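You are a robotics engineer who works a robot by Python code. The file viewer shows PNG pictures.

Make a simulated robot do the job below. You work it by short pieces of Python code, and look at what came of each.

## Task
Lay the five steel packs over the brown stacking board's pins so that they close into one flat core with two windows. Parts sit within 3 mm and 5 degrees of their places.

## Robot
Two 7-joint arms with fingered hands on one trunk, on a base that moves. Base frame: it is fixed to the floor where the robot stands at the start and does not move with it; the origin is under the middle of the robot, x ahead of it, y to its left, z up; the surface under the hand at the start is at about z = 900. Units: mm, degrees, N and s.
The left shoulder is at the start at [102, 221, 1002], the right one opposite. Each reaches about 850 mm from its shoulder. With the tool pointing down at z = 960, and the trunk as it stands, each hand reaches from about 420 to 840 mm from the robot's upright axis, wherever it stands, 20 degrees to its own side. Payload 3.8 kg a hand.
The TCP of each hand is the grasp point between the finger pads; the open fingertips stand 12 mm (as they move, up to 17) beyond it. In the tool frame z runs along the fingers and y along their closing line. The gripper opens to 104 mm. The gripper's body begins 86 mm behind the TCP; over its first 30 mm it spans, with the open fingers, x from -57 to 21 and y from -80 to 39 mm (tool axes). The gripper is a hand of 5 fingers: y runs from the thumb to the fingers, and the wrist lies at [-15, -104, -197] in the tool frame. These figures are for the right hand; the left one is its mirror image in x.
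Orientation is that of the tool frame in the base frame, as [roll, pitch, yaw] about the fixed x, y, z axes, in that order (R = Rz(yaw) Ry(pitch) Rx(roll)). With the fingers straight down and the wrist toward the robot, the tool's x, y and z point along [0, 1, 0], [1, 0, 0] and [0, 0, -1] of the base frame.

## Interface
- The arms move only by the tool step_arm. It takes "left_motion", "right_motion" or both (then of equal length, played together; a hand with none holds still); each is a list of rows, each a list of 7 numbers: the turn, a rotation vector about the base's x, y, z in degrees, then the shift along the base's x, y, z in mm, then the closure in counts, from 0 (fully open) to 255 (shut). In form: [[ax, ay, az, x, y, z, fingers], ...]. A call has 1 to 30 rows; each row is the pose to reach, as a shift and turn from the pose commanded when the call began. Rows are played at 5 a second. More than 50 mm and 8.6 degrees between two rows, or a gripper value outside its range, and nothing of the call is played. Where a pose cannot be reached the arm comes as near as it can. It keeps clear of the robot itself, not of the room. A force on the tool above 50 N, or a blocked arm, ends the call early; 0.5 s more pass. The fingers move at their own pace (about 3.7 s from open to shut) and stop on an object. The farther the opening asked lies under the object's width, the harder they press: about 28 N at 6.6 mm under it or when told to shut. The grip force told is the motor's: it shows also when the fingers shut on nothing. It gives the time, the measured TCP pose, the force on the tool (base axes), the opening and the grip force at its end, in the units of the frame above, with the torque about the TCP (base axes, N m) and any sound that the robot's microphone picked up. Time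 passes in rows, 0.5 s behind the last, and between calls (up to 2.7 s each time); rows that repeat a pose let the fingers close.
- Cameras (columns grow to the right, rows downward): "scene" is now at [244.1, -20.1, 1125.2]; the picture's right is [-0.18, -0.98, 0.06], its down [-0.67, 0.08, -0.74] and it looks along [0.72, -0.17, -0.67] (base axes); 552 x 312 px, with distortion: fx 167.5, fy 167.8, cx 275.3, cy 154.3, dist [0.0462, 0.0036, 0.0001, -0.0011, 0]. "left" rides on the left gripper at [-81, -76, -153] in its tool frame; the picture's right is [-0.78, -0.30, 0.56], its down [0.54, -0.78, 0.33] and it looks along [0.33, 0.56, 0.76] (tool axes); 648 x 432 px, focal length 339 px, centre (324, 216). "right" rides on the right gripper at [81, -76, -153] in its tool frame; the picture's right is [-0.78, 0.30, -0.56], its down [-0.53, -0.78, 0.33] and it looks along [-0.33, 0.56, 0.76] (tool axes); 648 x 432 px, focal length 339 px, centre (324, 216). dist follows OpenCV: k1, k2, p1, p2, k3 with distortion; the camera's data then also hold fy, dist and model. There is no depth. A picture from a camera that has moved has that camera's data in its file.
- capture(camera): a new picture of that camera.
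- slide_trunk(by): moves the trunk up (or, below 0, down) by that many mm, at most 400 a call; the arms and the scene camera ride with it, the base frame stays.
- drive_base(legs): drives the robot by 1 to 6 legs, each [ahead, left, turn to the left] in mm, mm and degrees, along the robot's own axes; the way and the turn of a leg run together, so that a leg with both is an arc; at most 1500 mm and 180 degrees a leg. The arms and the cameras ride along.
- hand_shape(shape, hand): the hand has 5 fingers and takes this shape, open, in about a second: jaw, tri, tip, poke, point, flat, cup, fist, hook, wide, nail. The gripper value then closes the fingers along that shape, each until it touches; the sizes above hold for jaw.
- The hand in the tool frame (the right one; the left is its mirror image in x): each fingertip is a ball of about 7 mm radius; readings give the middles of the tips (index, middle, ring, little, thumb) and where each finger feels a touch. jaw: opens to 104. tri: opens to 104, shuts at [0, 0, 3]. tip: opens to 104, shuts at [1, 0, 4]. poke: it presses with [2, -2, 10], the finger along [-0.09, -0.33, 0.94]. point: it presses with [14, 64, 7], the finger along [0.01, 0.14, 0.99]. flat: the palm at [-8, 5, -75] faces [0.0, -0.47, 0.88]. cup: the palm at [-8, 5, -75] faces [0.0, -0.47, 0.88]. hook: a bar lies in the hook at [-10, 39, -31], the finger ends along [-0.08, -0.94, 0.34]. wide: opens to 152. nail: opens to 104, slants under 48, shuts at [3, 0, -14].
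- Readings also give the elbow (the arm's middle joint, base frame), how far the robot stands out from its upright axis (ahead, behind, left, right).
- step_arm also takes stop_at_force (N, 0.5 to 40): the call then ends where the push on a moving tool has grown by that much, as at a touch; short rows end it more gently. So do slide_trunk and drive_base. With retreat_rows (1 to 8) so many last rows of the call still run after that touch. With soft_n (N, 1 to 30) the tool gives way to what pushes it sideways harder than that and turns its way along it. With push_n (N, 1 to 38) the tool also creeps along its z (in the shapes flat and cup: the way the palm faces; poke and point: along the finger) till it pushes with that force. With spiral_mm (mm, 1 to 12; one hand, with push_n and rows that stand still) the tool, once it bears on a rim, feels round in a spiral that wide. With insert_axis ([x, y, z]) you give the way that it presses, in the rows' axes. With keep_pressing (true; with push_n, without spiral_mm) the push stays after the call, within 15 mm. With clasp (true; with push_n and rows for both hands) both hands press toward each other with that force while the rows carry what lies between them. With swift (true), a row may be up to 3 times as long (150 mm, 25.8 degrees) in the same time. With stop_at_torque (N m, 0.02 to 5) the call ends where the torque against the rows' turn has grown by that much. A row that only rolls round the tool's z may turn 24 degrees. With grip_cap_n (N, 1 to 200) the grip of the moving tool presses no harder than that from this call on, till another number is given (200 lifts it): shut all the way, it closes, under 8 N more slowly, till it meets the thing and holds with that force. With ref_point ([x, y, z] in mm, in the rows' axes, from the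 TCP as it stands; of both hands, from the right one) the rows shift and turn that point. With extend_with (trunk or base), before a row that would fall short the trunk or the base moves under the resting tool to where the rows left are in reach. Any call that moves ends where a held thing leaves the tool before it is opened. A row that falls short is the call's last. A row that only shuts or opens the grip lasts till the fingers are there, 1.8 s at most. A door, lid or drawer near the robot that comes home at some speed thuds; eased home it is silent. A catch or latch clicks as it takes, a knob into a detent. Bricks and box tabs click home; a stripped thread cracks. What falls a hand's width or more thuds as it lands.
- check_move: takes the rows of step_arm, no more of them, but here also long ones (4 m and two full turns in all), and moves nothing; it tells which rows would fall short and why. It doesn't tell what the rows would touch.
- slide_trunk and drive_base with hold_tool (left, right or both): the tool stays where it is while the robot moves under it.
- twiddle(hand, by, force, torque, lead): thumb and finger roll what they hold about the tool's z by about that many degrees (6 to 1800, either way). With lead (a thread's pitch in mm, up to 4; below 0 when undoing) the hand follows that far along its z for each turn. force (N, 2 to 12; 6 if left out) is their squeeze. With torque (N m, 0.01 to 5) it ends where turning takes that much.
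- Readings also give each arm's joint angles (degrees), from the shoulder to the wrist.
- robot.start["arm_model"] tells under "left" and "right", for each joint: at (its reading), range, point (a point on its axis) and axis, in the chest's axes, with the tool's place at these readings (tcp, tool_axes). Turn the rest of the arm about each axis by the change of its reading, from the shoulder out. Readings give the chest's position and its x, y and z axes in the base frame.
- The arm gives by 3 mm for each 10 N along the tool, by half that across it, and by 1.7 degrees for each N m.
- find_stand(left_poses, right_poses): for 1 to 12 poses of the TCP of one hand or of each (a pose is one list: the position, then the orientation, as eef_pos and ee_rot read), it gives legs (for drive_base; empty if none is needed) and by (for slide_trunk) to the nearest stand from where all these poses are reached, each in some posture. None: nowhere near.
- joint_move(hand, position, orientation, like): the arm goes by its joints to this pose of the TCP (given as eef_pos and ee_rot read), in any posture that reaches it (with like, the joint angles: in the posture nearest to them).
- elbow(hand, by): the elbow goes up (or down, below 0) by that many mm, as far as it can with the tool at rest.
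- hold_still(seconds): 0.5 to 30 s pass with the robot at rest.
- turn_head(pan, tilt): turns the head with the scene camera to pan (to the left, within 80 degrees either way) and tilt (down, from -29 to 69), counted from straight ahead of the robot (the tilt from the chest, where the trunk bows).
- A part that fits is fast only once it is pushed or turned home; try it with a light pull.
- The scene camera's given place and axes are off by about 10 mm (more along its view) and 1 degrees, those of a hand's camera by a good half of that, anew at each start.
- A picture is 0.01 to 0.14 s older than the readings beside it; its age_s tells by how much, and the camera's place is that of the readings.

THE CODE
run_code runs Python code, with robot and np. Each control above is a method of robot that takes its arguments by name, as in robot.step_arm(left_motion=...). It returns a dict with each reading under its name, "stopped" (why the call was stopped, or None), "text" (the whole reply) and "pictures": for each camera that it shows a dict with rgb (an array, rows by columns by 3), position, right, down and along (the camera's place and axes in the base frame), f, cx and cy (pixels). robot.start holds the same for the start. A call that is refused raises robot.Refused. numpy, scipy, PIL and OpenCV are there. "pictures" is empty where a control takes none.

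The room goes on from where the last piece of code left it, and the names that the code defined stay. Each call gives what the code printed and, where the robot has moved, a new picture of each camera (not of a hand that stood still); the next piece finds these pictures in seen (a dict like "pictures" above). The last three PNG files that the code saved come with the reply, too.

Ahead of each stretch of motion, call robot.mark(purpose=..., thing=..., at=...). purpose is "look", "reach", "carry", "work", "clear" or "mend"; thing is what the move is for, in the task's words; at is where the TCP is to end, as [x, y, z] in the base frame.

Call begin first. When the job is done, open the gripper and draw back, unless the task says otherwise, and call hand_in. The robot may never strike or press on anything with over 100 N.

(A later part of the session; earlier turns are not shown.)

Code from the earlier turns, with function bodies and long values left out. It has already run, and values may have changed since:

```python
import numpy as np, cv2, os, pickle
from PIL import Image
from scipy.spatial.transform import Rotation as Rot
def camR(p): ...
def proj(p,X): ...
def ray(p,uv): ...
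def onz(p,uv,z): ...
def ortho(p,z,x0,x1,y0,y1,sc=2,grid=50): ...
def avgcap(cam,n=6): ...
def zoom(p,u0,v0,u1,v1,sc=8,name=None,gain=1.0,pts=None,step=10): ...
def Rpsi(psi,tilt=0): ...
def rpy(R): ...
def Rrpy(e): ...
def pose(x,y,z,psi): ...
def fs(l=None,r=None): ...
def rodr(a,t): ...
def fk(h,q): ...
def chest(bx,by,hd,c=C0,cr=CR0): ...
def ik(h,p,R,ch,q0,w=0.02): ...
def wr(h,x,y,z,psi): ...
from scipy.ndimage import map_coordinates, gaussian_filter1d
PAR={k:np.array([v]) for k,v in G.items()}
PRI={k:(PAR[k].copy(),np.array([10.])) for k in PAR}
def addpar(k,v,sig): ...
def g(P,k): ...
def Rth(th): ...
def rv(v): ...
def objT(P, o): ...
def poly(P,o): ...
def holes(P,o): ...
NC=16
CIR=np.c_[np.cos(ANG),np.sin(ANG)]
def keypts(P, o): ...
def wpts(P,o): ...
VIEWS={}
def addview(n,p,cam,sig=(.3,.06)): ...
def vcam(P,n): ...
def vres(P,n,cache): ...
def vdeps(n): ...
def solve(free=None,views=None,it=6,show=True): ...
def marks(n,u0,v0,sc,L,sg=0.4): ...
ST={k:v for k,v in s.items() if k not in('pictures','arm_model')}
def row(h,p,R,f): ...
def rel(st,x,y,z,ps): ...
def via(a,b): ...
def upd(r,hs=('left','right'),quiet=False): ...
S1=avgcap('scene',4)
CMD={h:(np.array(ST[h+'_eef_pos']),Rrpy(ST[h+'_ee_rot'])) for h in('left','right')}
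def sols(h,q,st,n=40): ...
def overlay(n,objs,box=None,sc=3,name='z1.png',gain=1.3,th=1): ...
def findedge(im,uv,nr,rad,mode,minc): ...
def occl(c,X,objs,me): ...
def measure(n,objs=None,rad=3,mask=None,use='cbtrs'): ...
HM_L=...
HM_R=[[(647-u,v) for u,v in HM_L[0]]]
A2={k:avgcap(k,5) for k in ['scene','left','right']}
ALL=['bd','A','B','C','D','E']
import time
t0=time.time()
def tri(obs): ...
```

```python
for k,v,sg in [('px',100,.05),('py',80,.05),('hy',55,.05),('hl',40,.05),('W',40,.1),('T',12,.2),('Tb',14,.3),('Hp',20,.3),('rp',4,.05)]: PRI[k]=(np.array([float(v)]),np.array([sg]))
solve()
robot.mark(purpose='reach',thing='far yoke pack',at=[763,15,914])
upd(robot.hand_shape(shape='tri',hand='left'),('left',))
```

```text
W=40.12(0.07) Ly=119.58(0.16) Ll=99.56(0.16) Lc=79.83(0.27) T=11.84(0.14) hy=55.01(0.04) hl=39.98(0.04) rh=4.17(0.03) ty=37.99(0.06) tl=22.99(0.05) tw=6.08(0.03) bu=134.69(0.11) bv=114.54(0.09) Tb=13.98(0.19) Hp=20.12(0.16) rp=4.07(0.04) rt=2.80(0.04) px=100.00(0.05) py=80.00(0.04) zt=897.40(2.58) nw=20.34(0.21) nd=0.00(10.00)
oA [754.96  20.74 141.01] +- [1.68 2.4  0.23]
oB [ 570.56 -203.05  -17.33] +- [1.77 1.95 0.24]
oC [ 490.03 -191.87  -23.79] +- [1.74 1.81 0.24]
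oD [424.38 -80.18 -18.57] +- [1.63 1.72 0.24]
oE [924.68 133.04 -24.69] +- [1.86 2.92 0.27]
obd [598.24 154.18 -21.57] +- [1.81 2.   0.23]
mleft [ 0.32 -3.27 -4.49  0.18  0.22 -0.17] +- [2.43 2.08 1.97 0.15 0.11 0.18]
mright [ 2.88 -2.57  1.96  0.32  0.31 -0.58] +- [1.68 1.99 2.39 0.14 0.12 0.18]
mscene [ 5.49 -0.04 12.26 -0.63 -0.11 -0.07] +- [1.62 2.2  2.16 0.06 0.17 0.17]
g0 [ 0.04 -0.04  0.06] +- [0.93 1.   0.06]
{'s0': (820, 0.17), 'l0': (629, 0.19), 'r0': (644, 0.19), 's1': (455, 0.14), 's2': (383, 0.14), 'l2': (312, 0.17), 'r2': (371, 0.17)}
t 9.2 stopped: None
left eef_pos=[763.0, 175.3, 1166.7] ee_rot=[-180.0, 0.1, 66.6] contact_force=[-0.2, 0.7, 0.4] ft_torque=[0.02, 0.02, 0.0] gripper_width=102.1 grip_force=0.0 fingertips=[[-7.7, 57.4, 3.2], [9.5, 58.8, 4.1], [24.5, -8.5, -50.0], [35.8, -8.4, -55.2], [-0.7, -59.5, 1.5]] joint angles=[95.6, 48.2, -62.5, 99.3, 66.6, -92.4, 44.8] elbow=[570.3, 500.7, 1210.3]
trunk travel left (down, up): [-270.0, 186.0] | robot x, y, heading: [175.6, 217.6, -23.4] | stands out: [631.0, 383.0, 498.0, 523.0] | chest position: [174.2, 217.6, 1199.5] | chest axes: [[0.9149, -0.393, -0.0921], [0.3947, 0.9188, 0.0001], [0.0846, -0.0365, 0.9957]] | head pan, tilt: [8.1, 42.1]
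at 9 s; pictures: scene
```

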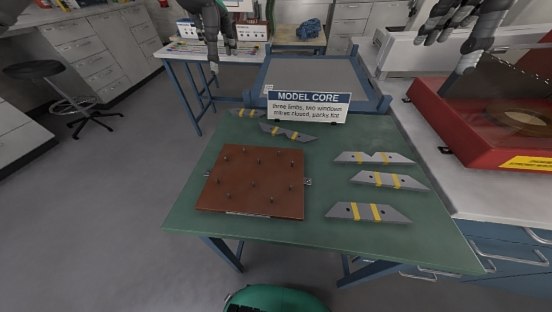

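```python
from scipy.spatial.transform import Slerp
def cur(h): return np.array(ST[h+'_eef_pos']),Rrpy(ST[h+'_ee_rot'])
FC={'left':0,'right':0}
def path(h,wps,f=None,vmax=38,wmax=7,nmin=3,blend=25,fspan=(0,.6)):
    # wps: list of (pos,R); rounded corners, eased at both ends
    CMD[h]=cur(h); p0,R0=CMD[h]; k=vmax/wmax
    Q=[np.zeros(6)]+[np.r_[np.degrees(Rot.from_matrix(R@R0.T).as_rotvec())*k,np.array(p)-p0] for p,R in wps]
    D=[Q[0]]
    for i in range(1,len(Q)-1):
        a,b=Q[i-1]-Q[i],Q[i+1]-Q[i]; la,lb=np.linalg.norm(a),np.linalg.norm(b)
        A=Q[i]+a*min(.5,blend/la); B=Q[i]+b*min(.5,blend/lb)
        D+=[(1-t)**2*A+2*t*(1-t)*Q[i]+t*t*B for t in np.linspace(0,1,9)]
    D=np.array(D+[Q[-1]]); d=np.diff(D,axis=0); S=np.r_[0,np.cumsum(np.maximum(np.linalg.norm(d[:,:3],axis=1),np.linalg.norm(d[:,3:],axis=1))+1e-9)]
    for n in range(nmin,60):
        i=np.arange(n); v=np.minimum(1,np.minimum((i+1)/3.5,(n-i)/3.5))
        if v.sum()*vmax>=S[-1]: break
    ss=np.cumsum(v)/v.sum()*S[-1]; X=np.stack([np.interp(ss,S,D[:,j]) for j in range(6)],1); X[:,:3]/=k
    f=FC[h] if f is None else f
    ff=np.where(np.arange(1,n+1)/n>fspan[0],f,FC[h])
    return np.c_[X,ff].round(3).tolist()
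def go(h,rows,quiet=False,**kw):
    r=robot.step_arm(**{h+'_motion':rows},**kw); FC[h]=rows[-1][6]; upd(r,(h,),quiet); return r
def chk(h,rows): 
    t=robot.check_move(**{h+'_motion':rows})['text'].split('\n')[0]; print(len(rows),'rows:',t); return t.startswith('every')
def graspxy(o,boff):
    R,t=objT(PAR,o); return (t+R@[0,boff,0])[:2]
psA=PAR['oA'][2]-180; gA=graspxy('A',-8.5); print(gA,psA)
rows=path('left',[([*gA,1030],Rpsi(psA)),([*gA,950],Rpsi(psA))],f=135,blend=60)
if chk('left',rows): r=go('left',rows)
```

```text
[761.56328943  15.39477304] -38.99179875126279
11 rows: every row is in reach
t 12.4 stopped: None
left eef_pos=[761.4, 15.9, 948.4] ee_rot=[-179.8, 0.1, 51.3] contact_force=[0.5, -0.9, -0.6] ft_torque=[-0.03, 0.0, 0.04] gripper_width=49.1 grip_force=0.1 fingertips=[[-9.0, 32.0, 4.0], [8.9, 31.6, 3.7], [24.6, -6.5, -55.1], [36.4, -7.9, -62.4], [0.3, -32.1, 2.8]] joint angles=[79.0, 27.8, -75.4, 82.9, 51.5, -65.7, 41.3] elbow=[580.2, 405.7, 1126.4]
left joints allow a turn about the tool's z of: [80.0, -90.0] | trunk travel left (down, up): [-270.0, 186.0] | robot x, y, heading: [175.6, 217.6, -23.4] | stands out: [686.0, 383.0, 406.0, 523.0] | chest position: [174.4, 217.7, 1199.7] | chest axes: [[0.9149, -0.393, -0.0921], [0.3947, 0.9188, 0.0], [0.0846, -0.0364, 0.9957]] | head pan, tilt: [8.1, 42.1]
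at 12 s; pictures: scene, left
```

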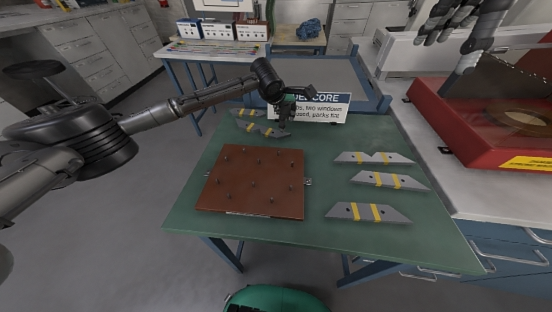

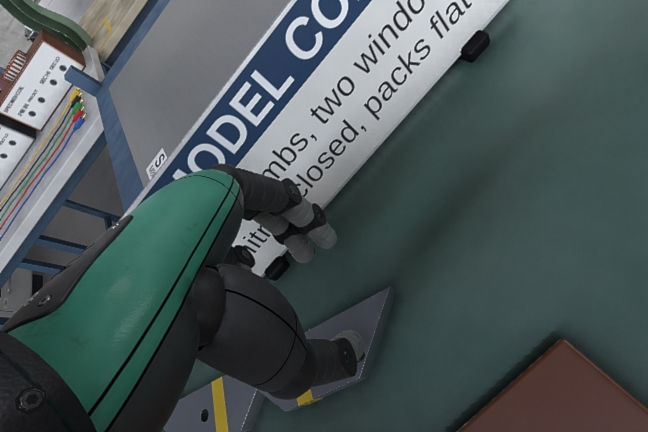

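```python
L3=avgcap('left',4); addview('l3',L3,'left',(.4,.1))
ML=[[(0,320),(120,210),(205,158),(245,160),(300,175),(342,225),(340,252),(312,268),(280,258),(280,285),(300,310),(310,333),(345,325),(365,333),(368,365),(350,385),(315,392),(290,406),(262,398),(225,380),(200,365),(170,432),(0,432)]]
overlay('l3',['A','bd'],(140,160,648,432),3.6,'z1.png',1.8);
c=vcam(PAR,'l3'); p,R=cur('left'); tips=np.array(ST['left_fingertips'])@R.T+p
uv=proj(c,tips); print(uv)
zoom(L3,260,200,400,400,7,'z2.png',2.2,uv);
```

```text
left noise 1.6830415301592907
[[321.93406823 231.711325  ]
 [299.78097925 246.79242474]
 [215.61244072 299.08619613]
 [184.93946679 311.50868525]
 [342.80852404 340.1561305 ]]
at 12 s; pictures: z1.png, z2.png
```

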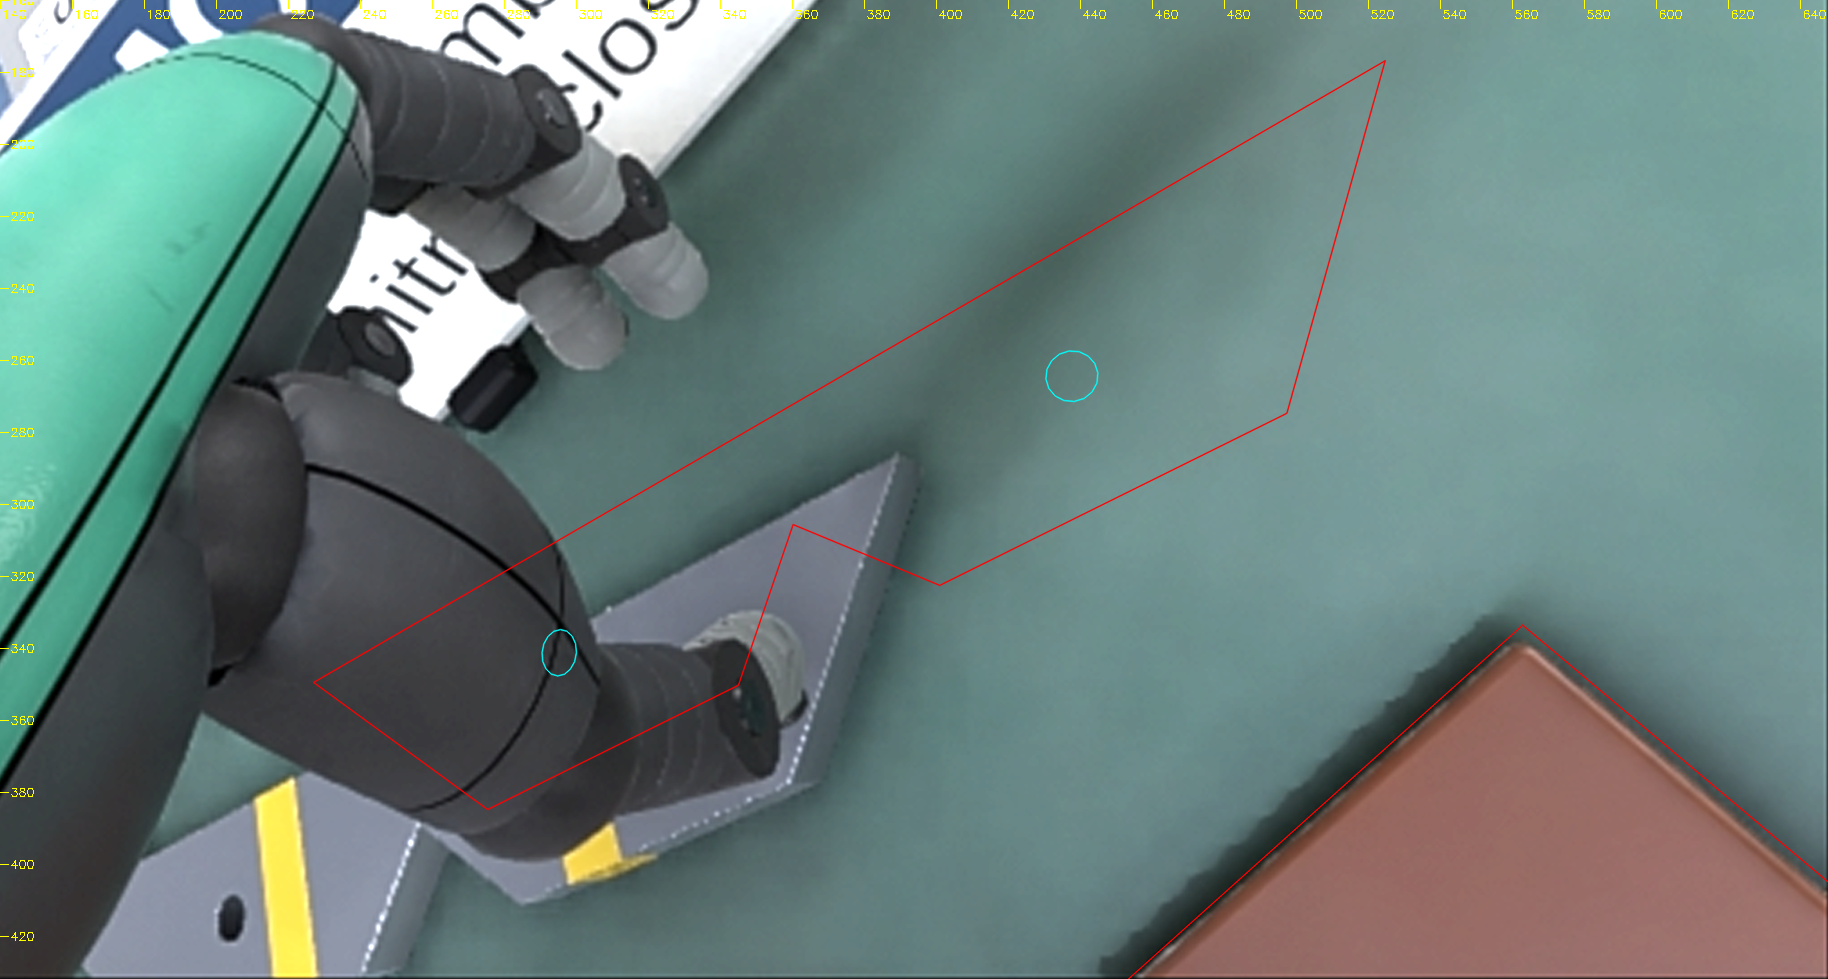

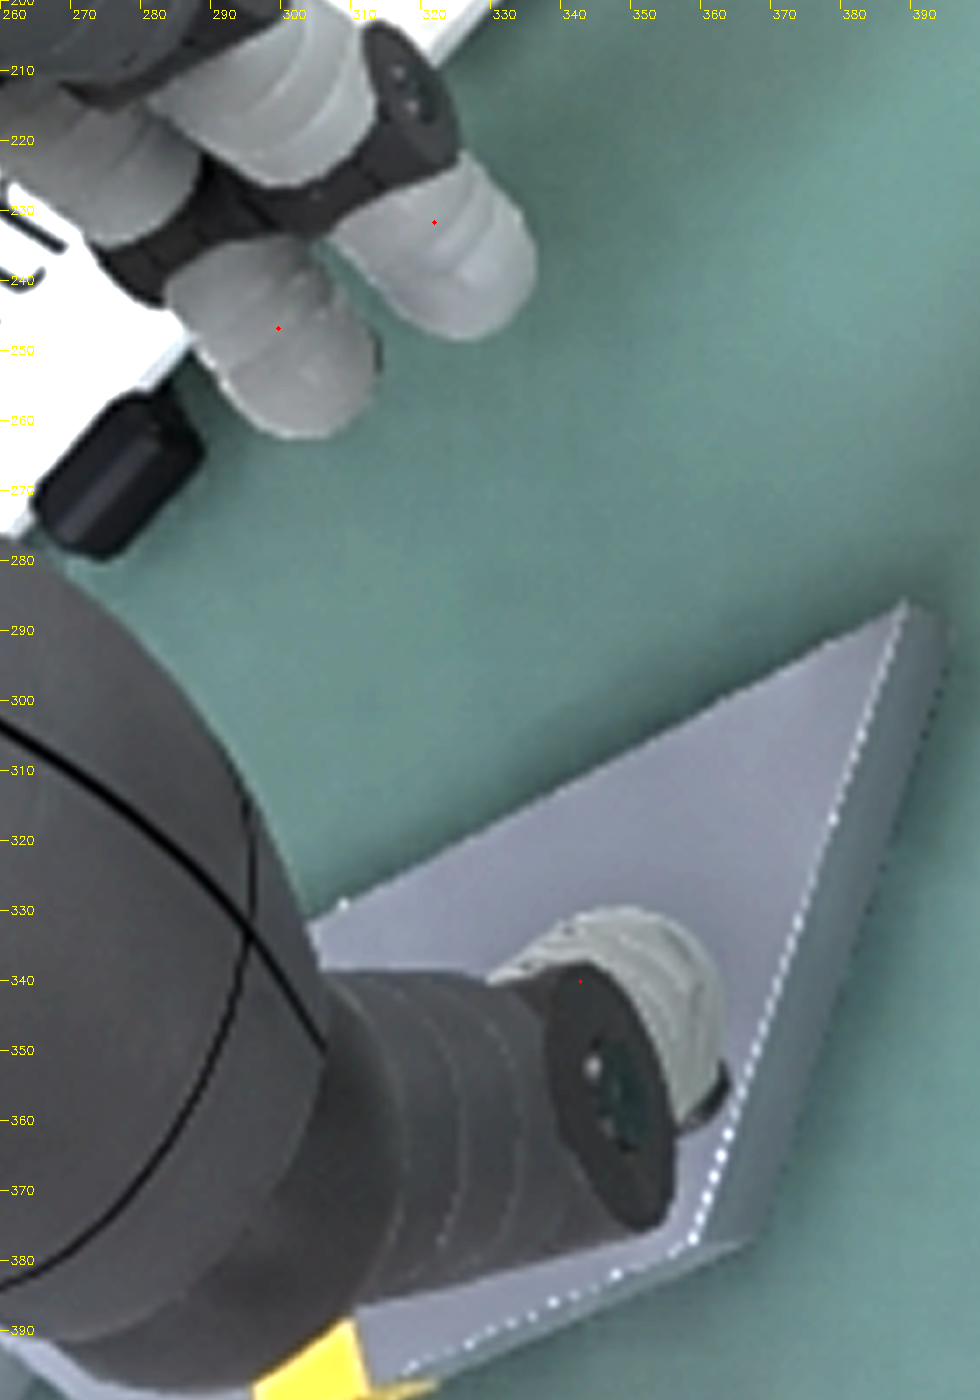

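```python
S3=avgcap('scene',4); addview('s3',S3,'scene',(1,.15))
overlay('s3',ALL,(180,90,450,240),7,'z1.png',1.5)
c=vcam(PAR,'l3')
print(onz(c,[(389.5,285.7),(359,377.3),(204,415),(256,389),(563,338)],909.4))
Image.fromarray(np.clip(ortho(c,909.4,600,900,-150,250,4)*1.8,0,255).astype(np.uint8)).save('z2.png')
print(r['text'])
```

```text
scene noise 1.081494639442375
[[742.28427546   1.19277911 909.4       ]
 [736.54769121  57.49118292 909.4       ]
 [837.49144324 149.35512814 909.4       ]
 [802.80632047 106.67501237 909.4       ]
 [654.662627   -11.46611429 909.4       ]]
clock: 12.4
left_eef_pos: [761.4, 15.9, 948.4]
left_ee_rot: [-179.8, 0.1, 51.3]
left_contact_force: [0.5, -0.9, -0.6]
left_ft_torque: [-0.03, 0.0, 0.04]
left_gripper_width: 49.1
left_grip_force: 0.1
left_shape: tri
left_fingertips: [[-9.0, 32.0, 4.0], [8.9, 31.6, 3.7], [24.6, -6.5, -55.1], [36.4, -7.9, -62.4], [0.3, -32.1, 2.8]]
left_joint angles: [79.0, 27.8, -75.4, 82.9, 51.5, -65.7, 41.3]
left_elbow: [580.2, 405.7, 1126.4]
right_eef_pos: [527.5, -136.4, 1218.7]
right_ee_rot: [-180.0, 0.0, 66.8]
right_contact_force: [0.0, 0.4, 0.0]
right_ft_torque: [0.0, 0.01, -0.01]
right_gripper_width: 103.7
right_grip_force: 0.0
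right_shape: jaw
right_fingertips: [[6.2, 58.5, 3.0], [-11.6, 59.0, 3.5], [-28.1, 59.4, 0.5], [-43.8, 56.6, -19.7], [1.0, -58.9, 1.9]]
right_joint angles: [122.7, 58.1, -81.8, 113.9, -94.6, 92.1, -124.7]
right_elbow: [175.4, -277.1, 1283.3]
left joints allow a turn about the tool's z of: [80.0, -90.0]
trunk travel left (down, up): [-270.0, 186.0]
robot x, y, heading: [175.6, 217.6, -23.4]
stands out: [686.0, 383.0, 406.0, 523.0]
chest position: [174.4, 217.7, 1199.7]
chest axes: [[0.9149, -0.393, -0.0921], [0.3947, 0.9188, 0.0], [0.0846, -0.0364, 0.9957]]
head pan, tilt: [8.1, 42.1]
at 12 s; pictures: z1.png, z2.png
```

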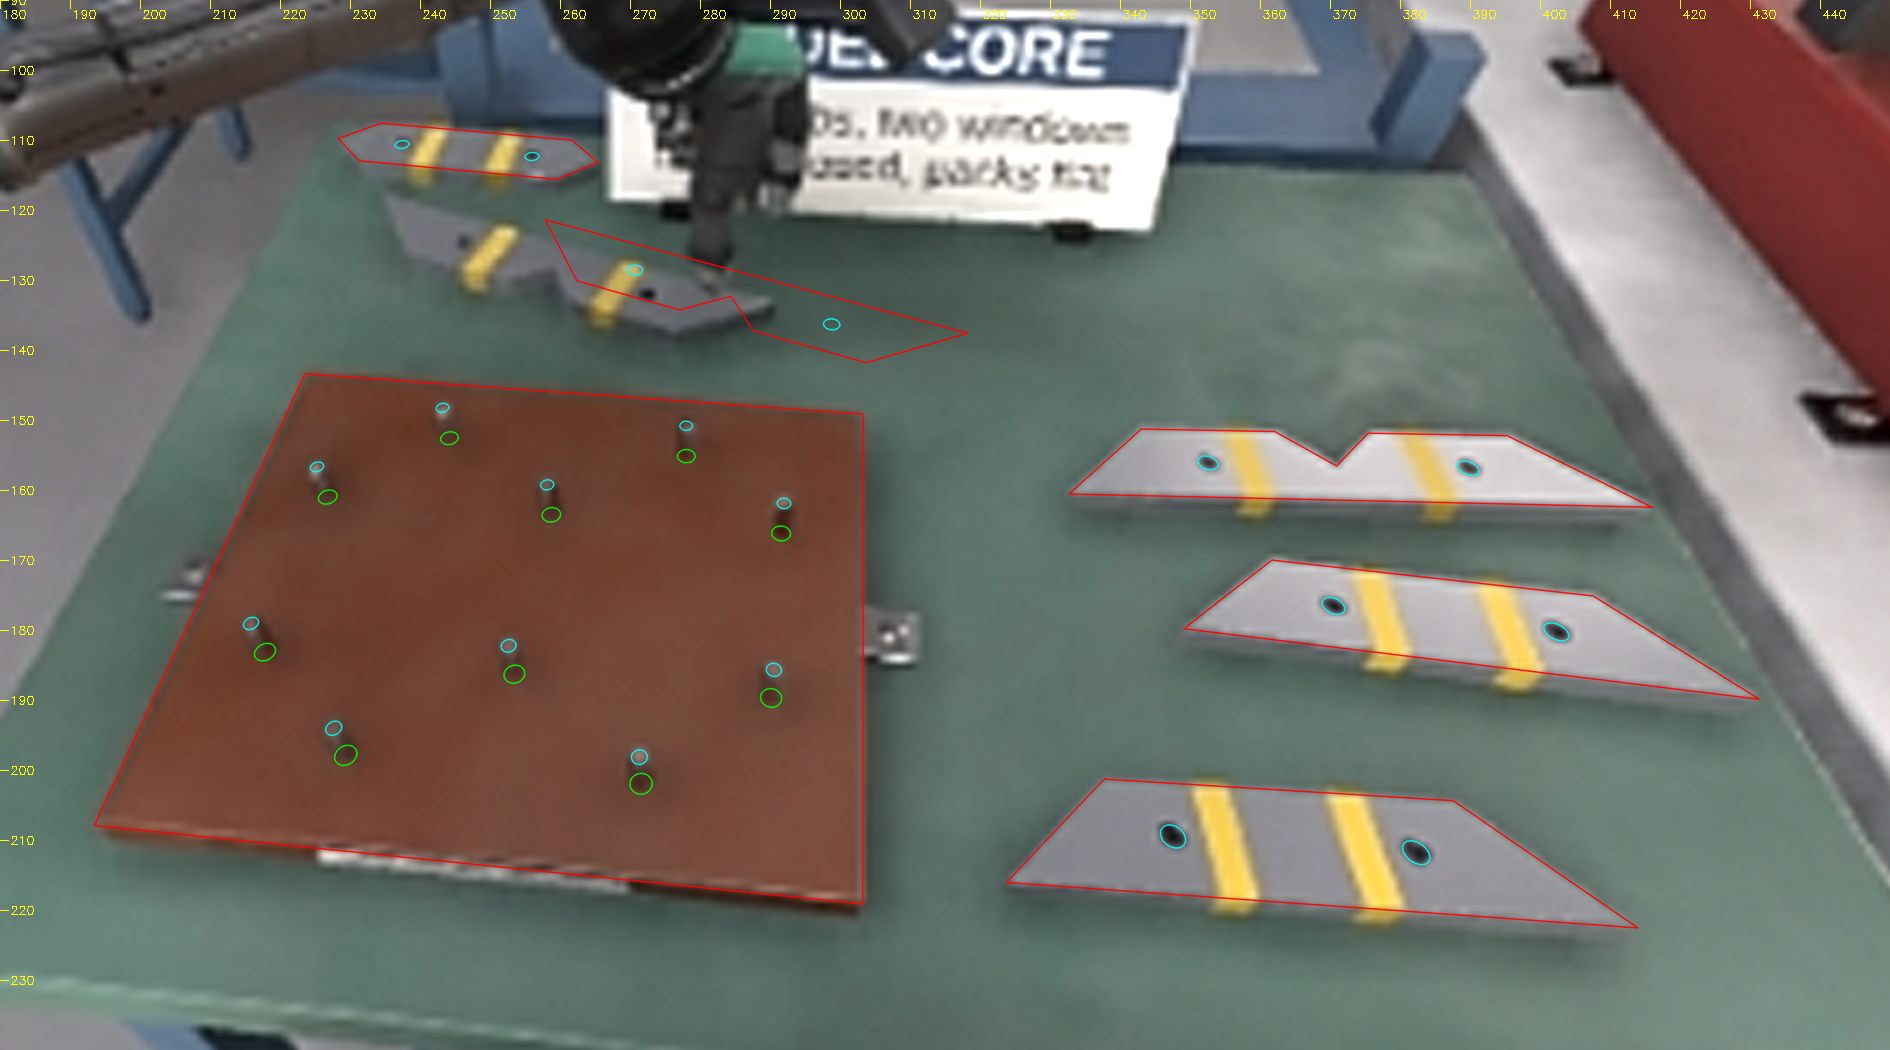

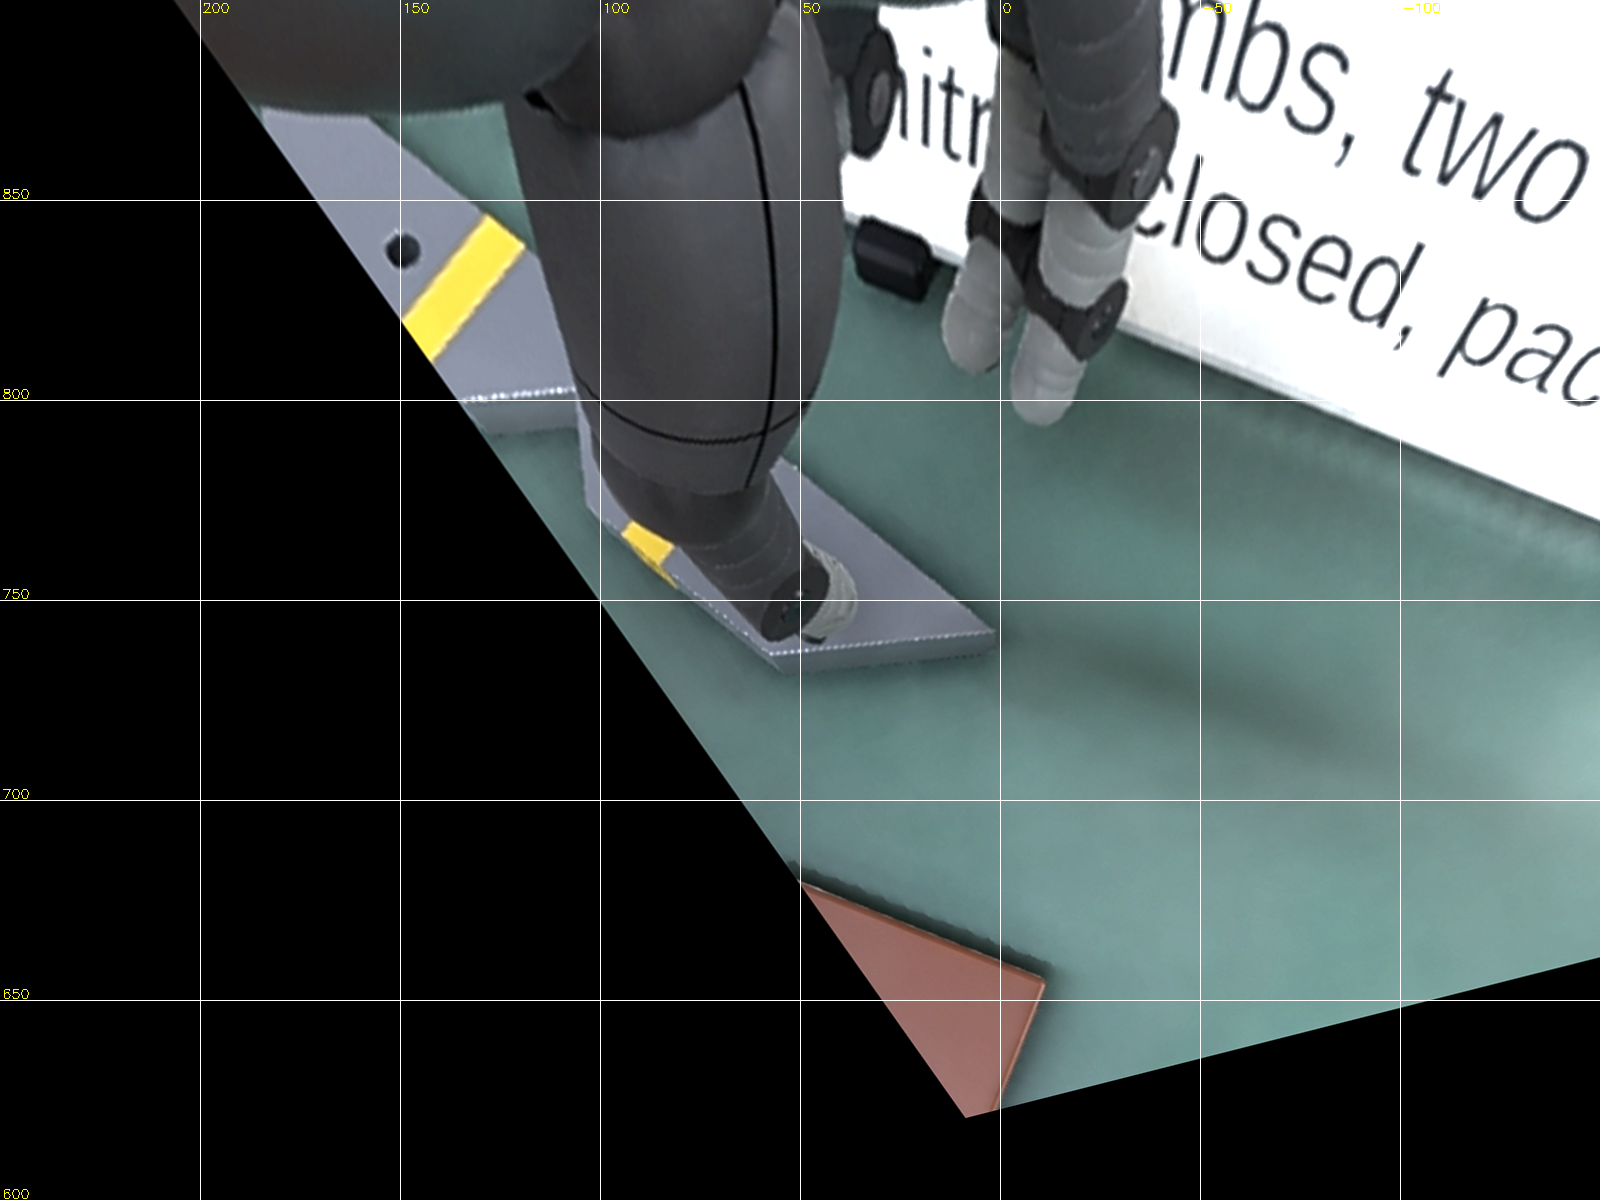

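```python
addpar('oA2',[802.5,106.5,141],[100]*3)
marks('l3',0,0,1,[('A2','c',0,389.5,285.7),('A2','c',6,359,377.3),('A2','h',1,204,415),('bd','c',2,563,337.5)],.4)
solve(show=False)
measure('l3',['A2','bd'],3,ML); measure('s3',['bd','A2','B','C','D','E'],2,[[(272,90),(298,90),(298,122),(286,134),(276,134)]]); solve(show=False)
measure('l3',rad=2); measure('s3',rad=1.5); solve(show=2)
overlay('l3',['A2','bd'],(140,160,648,432),3.6,'z1.png',1.8);
c=vcam(PAR,'l3'); print(proj(c,tips))
```

```text
W=40.11(0.07) Ly=119.60(0.15) Ll=99.55(0.16) Lc=79.83(0.26) T=11.81(0.13) hy=55.00(0.04) hl=39.98(0.04) rh=4.17(0.03) ty=37.99(0.05) tl=22.99(0.05) tw=6.09(0.03) bu=134.69(0.10) bv=114.52(0.09) Tb=13.97(0.18) Hp=20.11(0.16) rp=4.07(0.04) rt=2.80(0.04) px=99.99(0.05) py=80.00(0.04) zt=898.04(2.48) nw=20.30(0.18) nd=-0.00(10.00)
oA [756.56  20.73 140.94] +- [1.36 2.28 0.22]
oB [ 571.93 -202.83  -17.4 ] +- [1.51 1.76 0.23]
oC [ 491.42 -191.56  -23.85] +- [1.47 1.57 0.23]
oD [425.89 -79.8  -18.63] +- [1.33 1.43 0.23]
oE [926.41 132.83 -24.75] +- [1.52 2.84 0.26]
obd [599.99 154.3  -21.63] +- [1.47 1.82 0.22]
mleft [-0.78 -4.65 -3.79  0.2   0.23 -0.14] +- [2.13 1.9  1.9  0.14 0.1  0.17]
mright [ 2.97 -4.25  2.07  0.29  0.34 -0.54] +- [1.66 1.69 2.22 0.13 0.12 0.17]
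mscene [ 4.53 -1.54 12.93 -0.64 -0.06 -0.03] +- [1.29 2.02 1.98 0.06 0.16 0.16]
vs0 [-0.09  0.02  0.07  0.01 -0.01 -0.  ] +- [0.29 0.29 0.28 0.05 0.05 0.05]
vl0 [-0.15  0.12  0.16 -0.01  0.   -0.02] +- [0.28 0.28 0.25 0.05 0.05 0.05]
vr0 [ 0.18 -0.12  0.09 -0.04 -0.02 -0.01] +- [0.28 0.28 0.26 0.05 0.05 0.05]
vs1 [ 0.68 -0.17 -0.59  0.02 -0.02 -0.03] +- [0.77 0.78 0.68 0.09 0.07 0.07]
g0 [ 0.02 -0.21  0.06] +- [0.9  0.89 0.06]
vs2 [ 0.31  0.08 -0.31 -0.01  0.05  0.03] +- [0.65 0.7  0.56 0.07 0.08 0.08]
vl2 [ 0.08 -0.   -0.09  0.06 -0.01  0.02] +- [0.32 0.34 0.28 0.07 0.07 0.07]
vr2 [-0.17  0.3  -0.14  0.12  0.02  0.05] +- [0.35 0.35 0.29 0.07 0.07 0.07]
vl3 [ 0.   -0.34 -0.15 -0.05  0.02  0.04] +- [0.35 0.35 0.34 0.09 0.1  0.08]
vs3 [ 0.22  0.23 -0.18 -0.02  0.05  0.02] +- [0.65 0.7  0.56 0.07 0.08 0.08]
oA2 [803.89 105.21 140.72] +- [1.46 2.45 0.24]
{'s0': (820, 0.17), 'l0': (629, 0.18), 'r0': (644, 0.19), 's1': (455, 0.13), 's2': (383, 0.14), 'l2': (312, 0.17), 'r2': (371, 0.17), 'l3': (83, 0.17), 's3': (374, 0.16)}
[[323.23178431 234.59272384]
 [300.94079963 249.6525144 ]
 [216.79665179 303.30349451]
 [185.9475968  315.85580588]
 [344.43824434 344.12463021]]
at 12 s; pictures: z1.png
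```

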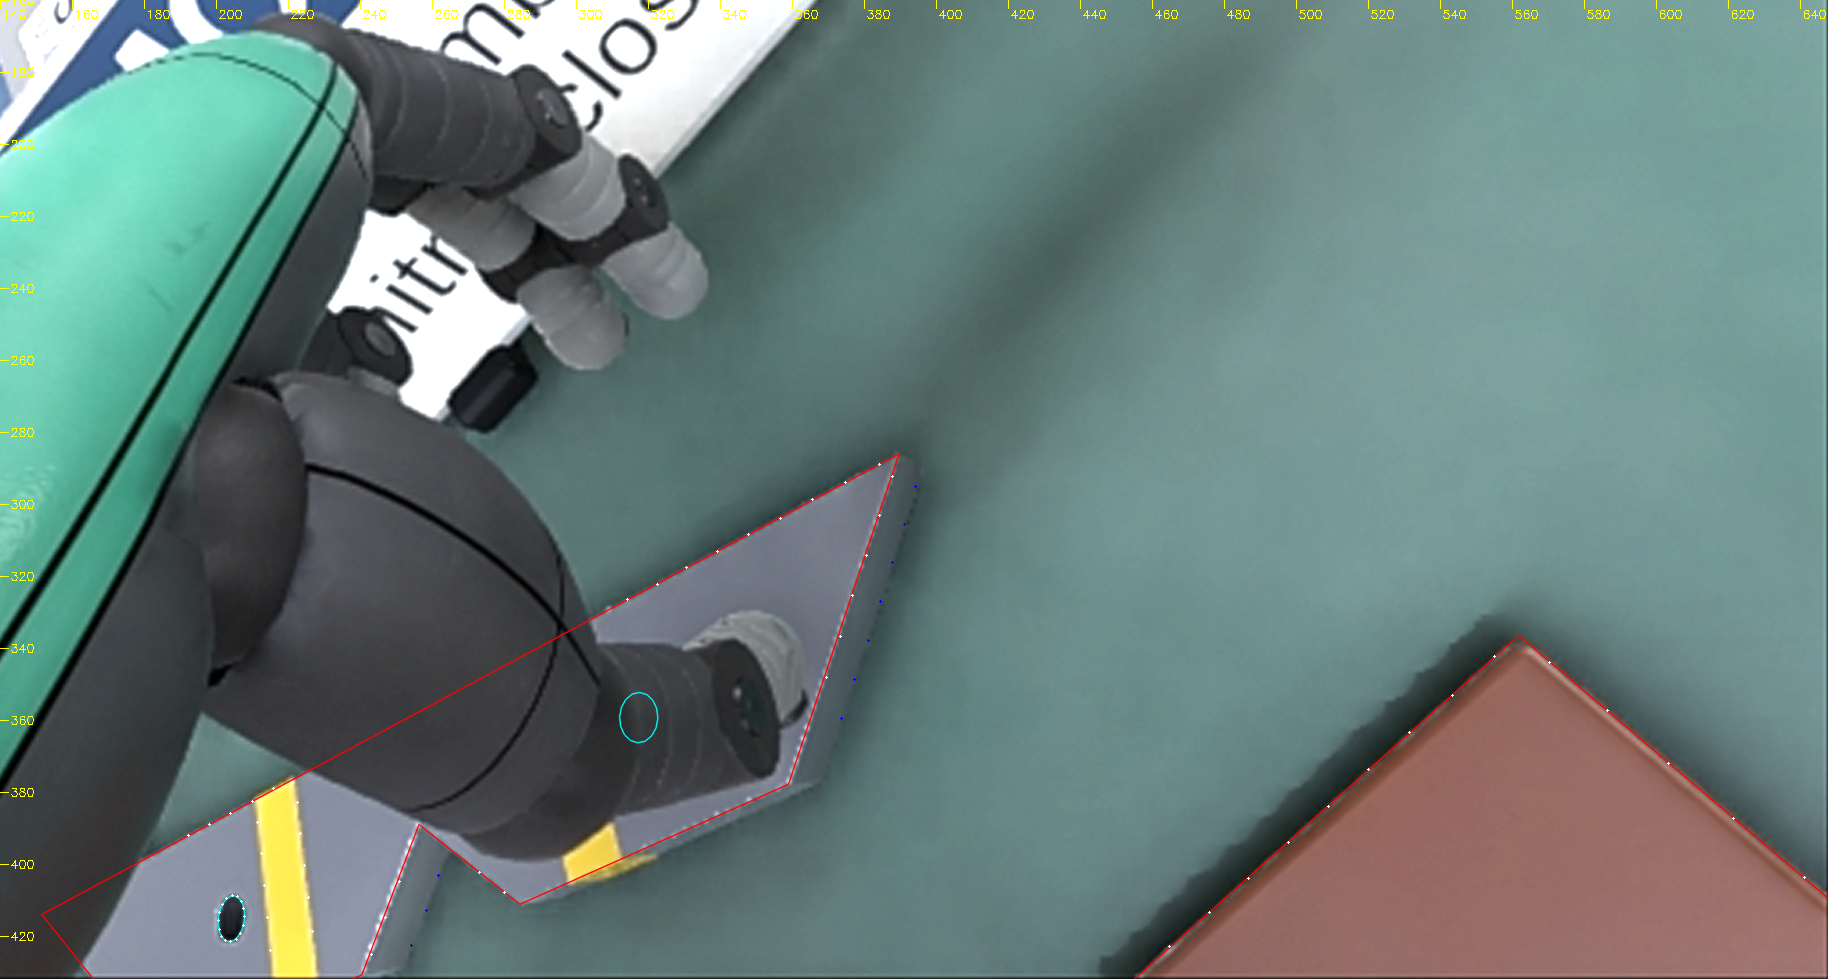

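```python
_vres0=vres
def vres(P,n,cache):
    r=_vres0(P,n,cache); F=VIEWS[n].get('fix')
    if F:
        Q=dict(P); Q['v'+n]=np.zeros(6); c=vcam(Q,n)
        r=np.r_[r,np.concatenate([(proj(c,X)-uv)/sg for X,uv,sg in F])]
    return r
VIEWS['l3']['fix']=[(tips[0],(325.2,237),1.8),(tips[1],(303.3,251.6),1.8),(tips[4],(349.5,343),3)]
solve()
psA=PAR['oA2'][2]-180; gA=graspxy('A2',-8.5); print(gA,psA)
robot.mark(purpose='reach',thing='far yoke pack',at=[*gA,911])
rows=path('left',[([*gA,950],Rpsi(psA)),([*gA,932],Rpsi(psA))],vmax=30)
if chk('left',rows): r=go('left',rows)
def look(n,cam,objs,mask,rads=(4,2),free=None,N=3,show=False):
    ps=[robot.capture(camera=cam)['pictures'][cam] for i in range(N)]
    p=dict(ps[-1]); p['rgb']=np.mean([q['rgb'].astype(float) for q in ps],0).round().astype(np.uint8)
    addview(n,p,cam,(.4,.1) if cam!='scene' else (1,.15)); VIEWS[n]['objs']=objs; VIEWS[n]['mask']=mask
    if cam!='scene': VIEWS[n]['tool']=cur(cam)
    for rad in rads: measure(n,rad=rad); solve(free,None if free is None else [n],show=False)
look('l4','left',['A2','bd'],ML,())
overlay('l4',['A2','bd','E'],(140,100,648,432),3.6,'z1.png',1.8);
```

```text
W=40.11(0.07) Ly=119.60(0.15) Ll=99.55(0.15) Lc=79.84(0.26) T=11.81(0.13) hy=55.00(0.04) hl=39.98(0.03) rh=4.17(0.03) ty=38.00(0.05) tl=22.99(0.05) tw=6.09(0.03) bu=134.69(0.10) bv=114.52(0.09) Tb=13.96(0.18) Hp=20.11(0.16) rp=4.07(0.04) rt=2.80(0.04) px=99.99(0.05) py=80.00(0.04) zt=899.79(1.43) nw=20.30(0.18) nd=-0.00(10.00)
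oA [757.14  20.28 140.87] +- [1.03 0.76 0.14]
oB [ 572.21 -203.04  -17.47] +- [1.18 0.73 0.15]
oC [ 491.71 -191.66  -23.93] +- [1.15 0.77 0.15]
oD [426.33 -79.81 -18.71] +- [1.04 0.82 0.15]
oE [927.14 132.17 -24.82] +- [1.1  0.98 0.19]
obd [600.73 154.06 -21.7 ] +- [1.01 0.69 0.13]
mleft [-1.99 -5.73 -4.73  0.25  0.26 -0.08] +- [0.72 0.71 1.53 0.1  0.08 0.11]
mright [ 3.93 -5.21  0.92  0.25  0.37 -0.48] +- [1.18 0.91 1.4  0.09 0.1  0.11]
mscene [ 4.21 -3.14 12.08 -0.64 -0.01  0.02] +- [0.94 0.91 1.43 0.06 0.1  0.1 ]
g0 [-0.02 -0.34  0.06] +- [0.46 0.83 0.06]
oA2 [804.58 104.69 140.64] +- [1.07 0.83 0.16]
{'s0': (820, 0.17), 'l0': (629, 0.19), 'r0': (644, 0.19), 's1': (455, 0.13), 's2': (383, 0.14), 'l2': (312, 0.18), 'r2': (371, 0.18), 'l3': (89, 0.17), 's3': (374, 0.17)}
[811.1540745   99.29562627] -39.361096522
7 rows: every row is in reach
t 14.3 stopped: None
left eef_pos=[812.8, 99.6, 931.2] ee_rot=[179.6, -0.2, 50.3] contact_force=[0.4, -0.3, -0.1] ft_torque=[-0.01, 0.0, 0.0] gripper_width=49.1 grip_force=0.1 fingertips=[[-9.0, 32.0, 4.0], [8.9, 31.6, 3.7], [24.6, -6.5, -55.1], [36.4, -7.9, -62.4], [0.3, -32.1, 2.8]] joint angles=[76.0, 39.5, -73.4, 83.6, 57.2, -58.8, 29.8] elbow=[573.8, 466.6, 1122.6]
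left joints allow a turn about the tool's z of: [70.0, -110.0] | trunk travel left (down, up): [-270.0, 186.0] | robot x, y, heading: [175.6, 217.6, -23.4] | stands out: [699.0, 383.0, 460.0, 523.0] | chest position: [173.2, 217.6, 1199.2] | chest axes: [[0.9149, -0.393, -0.0917], [0.3947, 0.9188, 0.0001], [0.0843, -0.0363, 0.9958]] | head pan, tilt: [8.1, 42.1]
at 14 s; pictures: scene, left, z1.png
```

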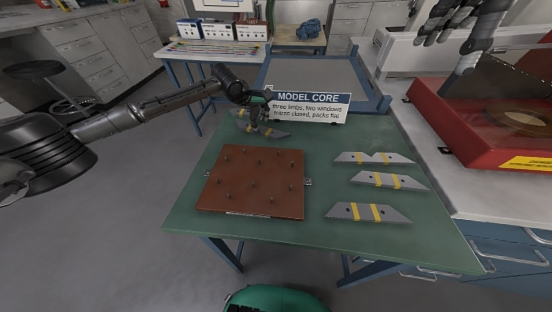

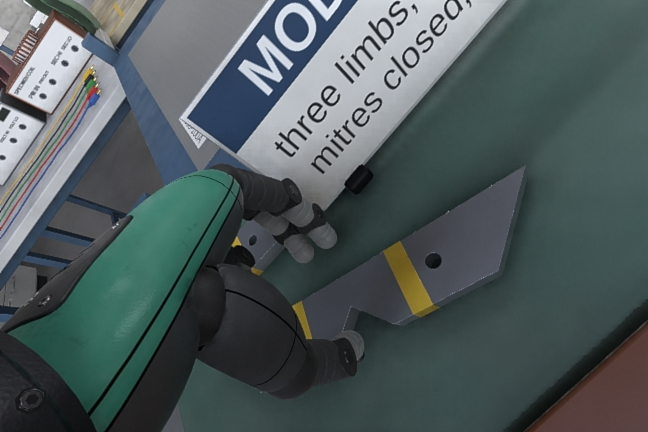

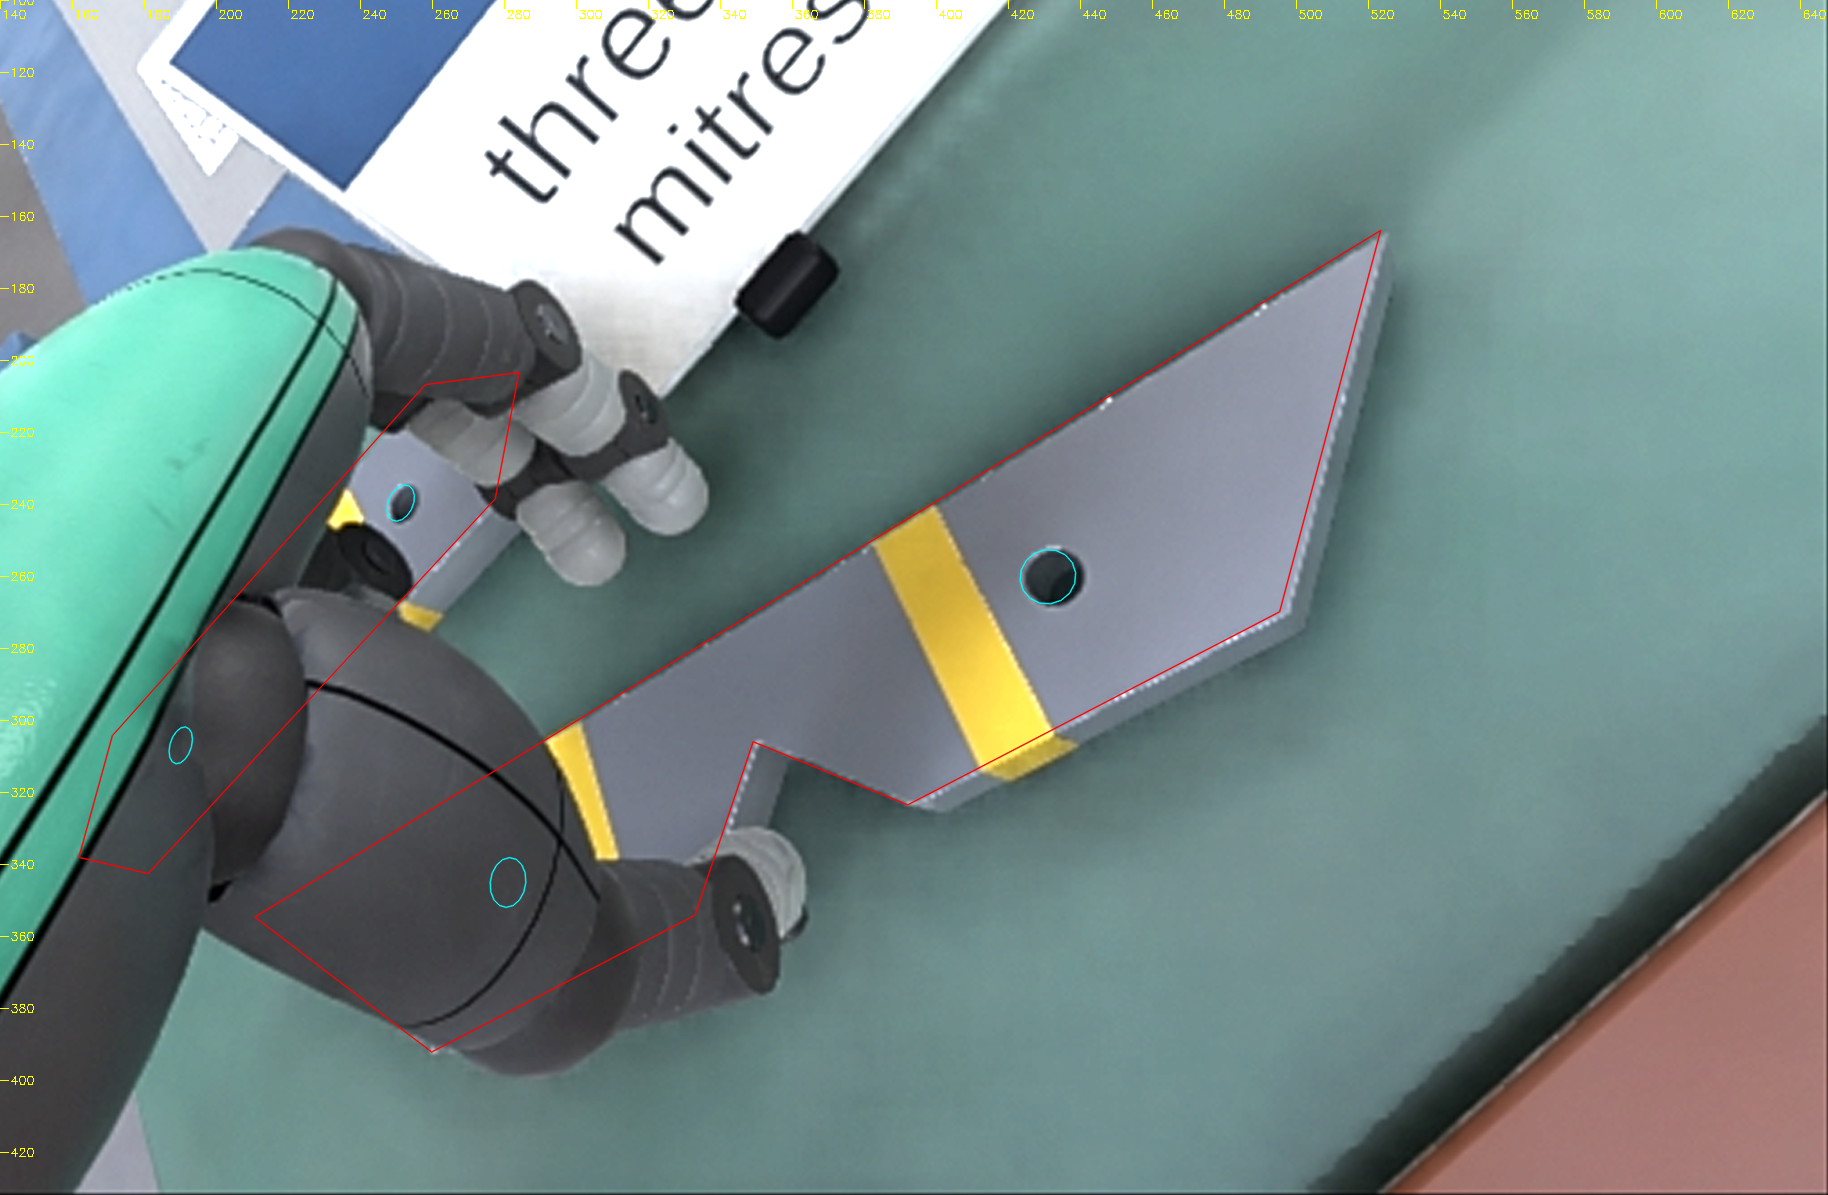

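```python
for rad in(3,2): measure('l4',rad=rad); solve(show=rad==2)
psA=PAR['oA2'][2]-180; gA=graspxy('A2',-8.5); print(gA,psA)
rows=path('left',[([*gA,g(PAR,'zt')+10.3],Rpsi(psA))],vmax=6,nmin=5)
r=go('left',rows,stop_at_force=3)
```

```text
W=40.12(0.07) Ly=119.56(0.14) Ll=99.56(0.15) Lc=79.81(0.26) T=11.78(0.13) hy=55.00(0.04) hl=39.98(0.03) rh=4.20(0.03) ty=38.00(0.05) tl=22.99(0.05) tw=6.08(0.03) bu=134.69(0.10) bv=114.52(0.09) Tb=13.93(0.18) Hp=20.12(0.16) rp=4.07(0.04) rt=2.80(0.04) px=99.99(0.05) py=79.99(0.04) zt=899.75(1.40) nw=20.31(0.15) nd=0.00(10.00)
oA [756.8   20.45 140.9 ] +- [0.99 0.73 0.13]
oB [ 572.   -202.94  -17.44] +- [1.13 0.72 0.14]
oC [ 491.5 -191.6  -23.9] +- [1.1  0.77 0.15]
oD [426.07 -79.78 -18.68] +- [1.   0.81 0.14]
oE [926.65 132.39 -24.78] +- [1.06 0.93 0.19]
obd [600.36 154.16 -21.68] +- [0.98 0.67 0.12]
mleft [-2.15 -5.62 -4.66  0.21  0.28 -0.1 ] +- [0.71 0.72 1.49 0.1  0.08 0.1 ]
mright [ 3.92 -5.15  0.93  0.25  0.35 -0.5 ] +- [1.17 0.89 1.37 0.09 0.1  0.11]
mscene [ 4.25 -3.01 11.98 -0.64 -0.03  0.  ] +- [0.93 0.91 1.39 0.06 0.1  0.1 ]
g0 [-0.13 -0.37  0.06] +- [0.46 0.82 0.06]
oA2 [804.03 104.76 140.66] +- [0.99 0.75 0.14]
{'s0': (820, 0.17), 'l0': (629, 0.19), 'r0': (644, 0.18), 's1': (455, 0.13), 's2': (383, 0.14), 'l2': (312, 0.18), 'r2': (371, 0.16), 'l3': (89, 0.19), 's3': (374, 0.16), 'l4': (93, 0.26)}
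[810.60321951  99.37152367] -39.343531574434024
t 16.2 stopped: None
left eef_pos=[809.3, 99.4, 912.0] ee_rot=[-179.9, 0.1, 50.9] contact_force=[0.6, 0.0, 0.8] ft_torque=[-0.01, -0.04, -0.01] gripper_width=49.1 grip_force=0.0 fingertips=[[-9.0, 32.0, 4.0], [8.9, 31.6, 3.7], [24.6, -6.5, -55.1], [36.4, -7.9, -62.4], [0.3, -32.1, 2.8]] joint angles=[74.3, 39.0, -73.9, 83.0, 55.8, -57.7, 30.9] elbow=[573.7, 460.8, 1114.9]
left joints allow a turn about the tool's z of: [70.0, -110.0] | trunk travel left (down, up): [-270.0, 186.0] | robot x, y, heading: [175.6, 217.6, -23.4] | stands out: [697.0, 383.0, 458.0, 523.0] | chest position: [173.1, 217.7, 1199.2] | chest axes: [[0.9149, -0.3931, -0.0917], [0.3947, 0.9188, 0.0], [0.0842, -0.0362, 0.9958]] | head pan, tilt: [8.1, 42.1]
at 16 s; pictures: scene, left
```

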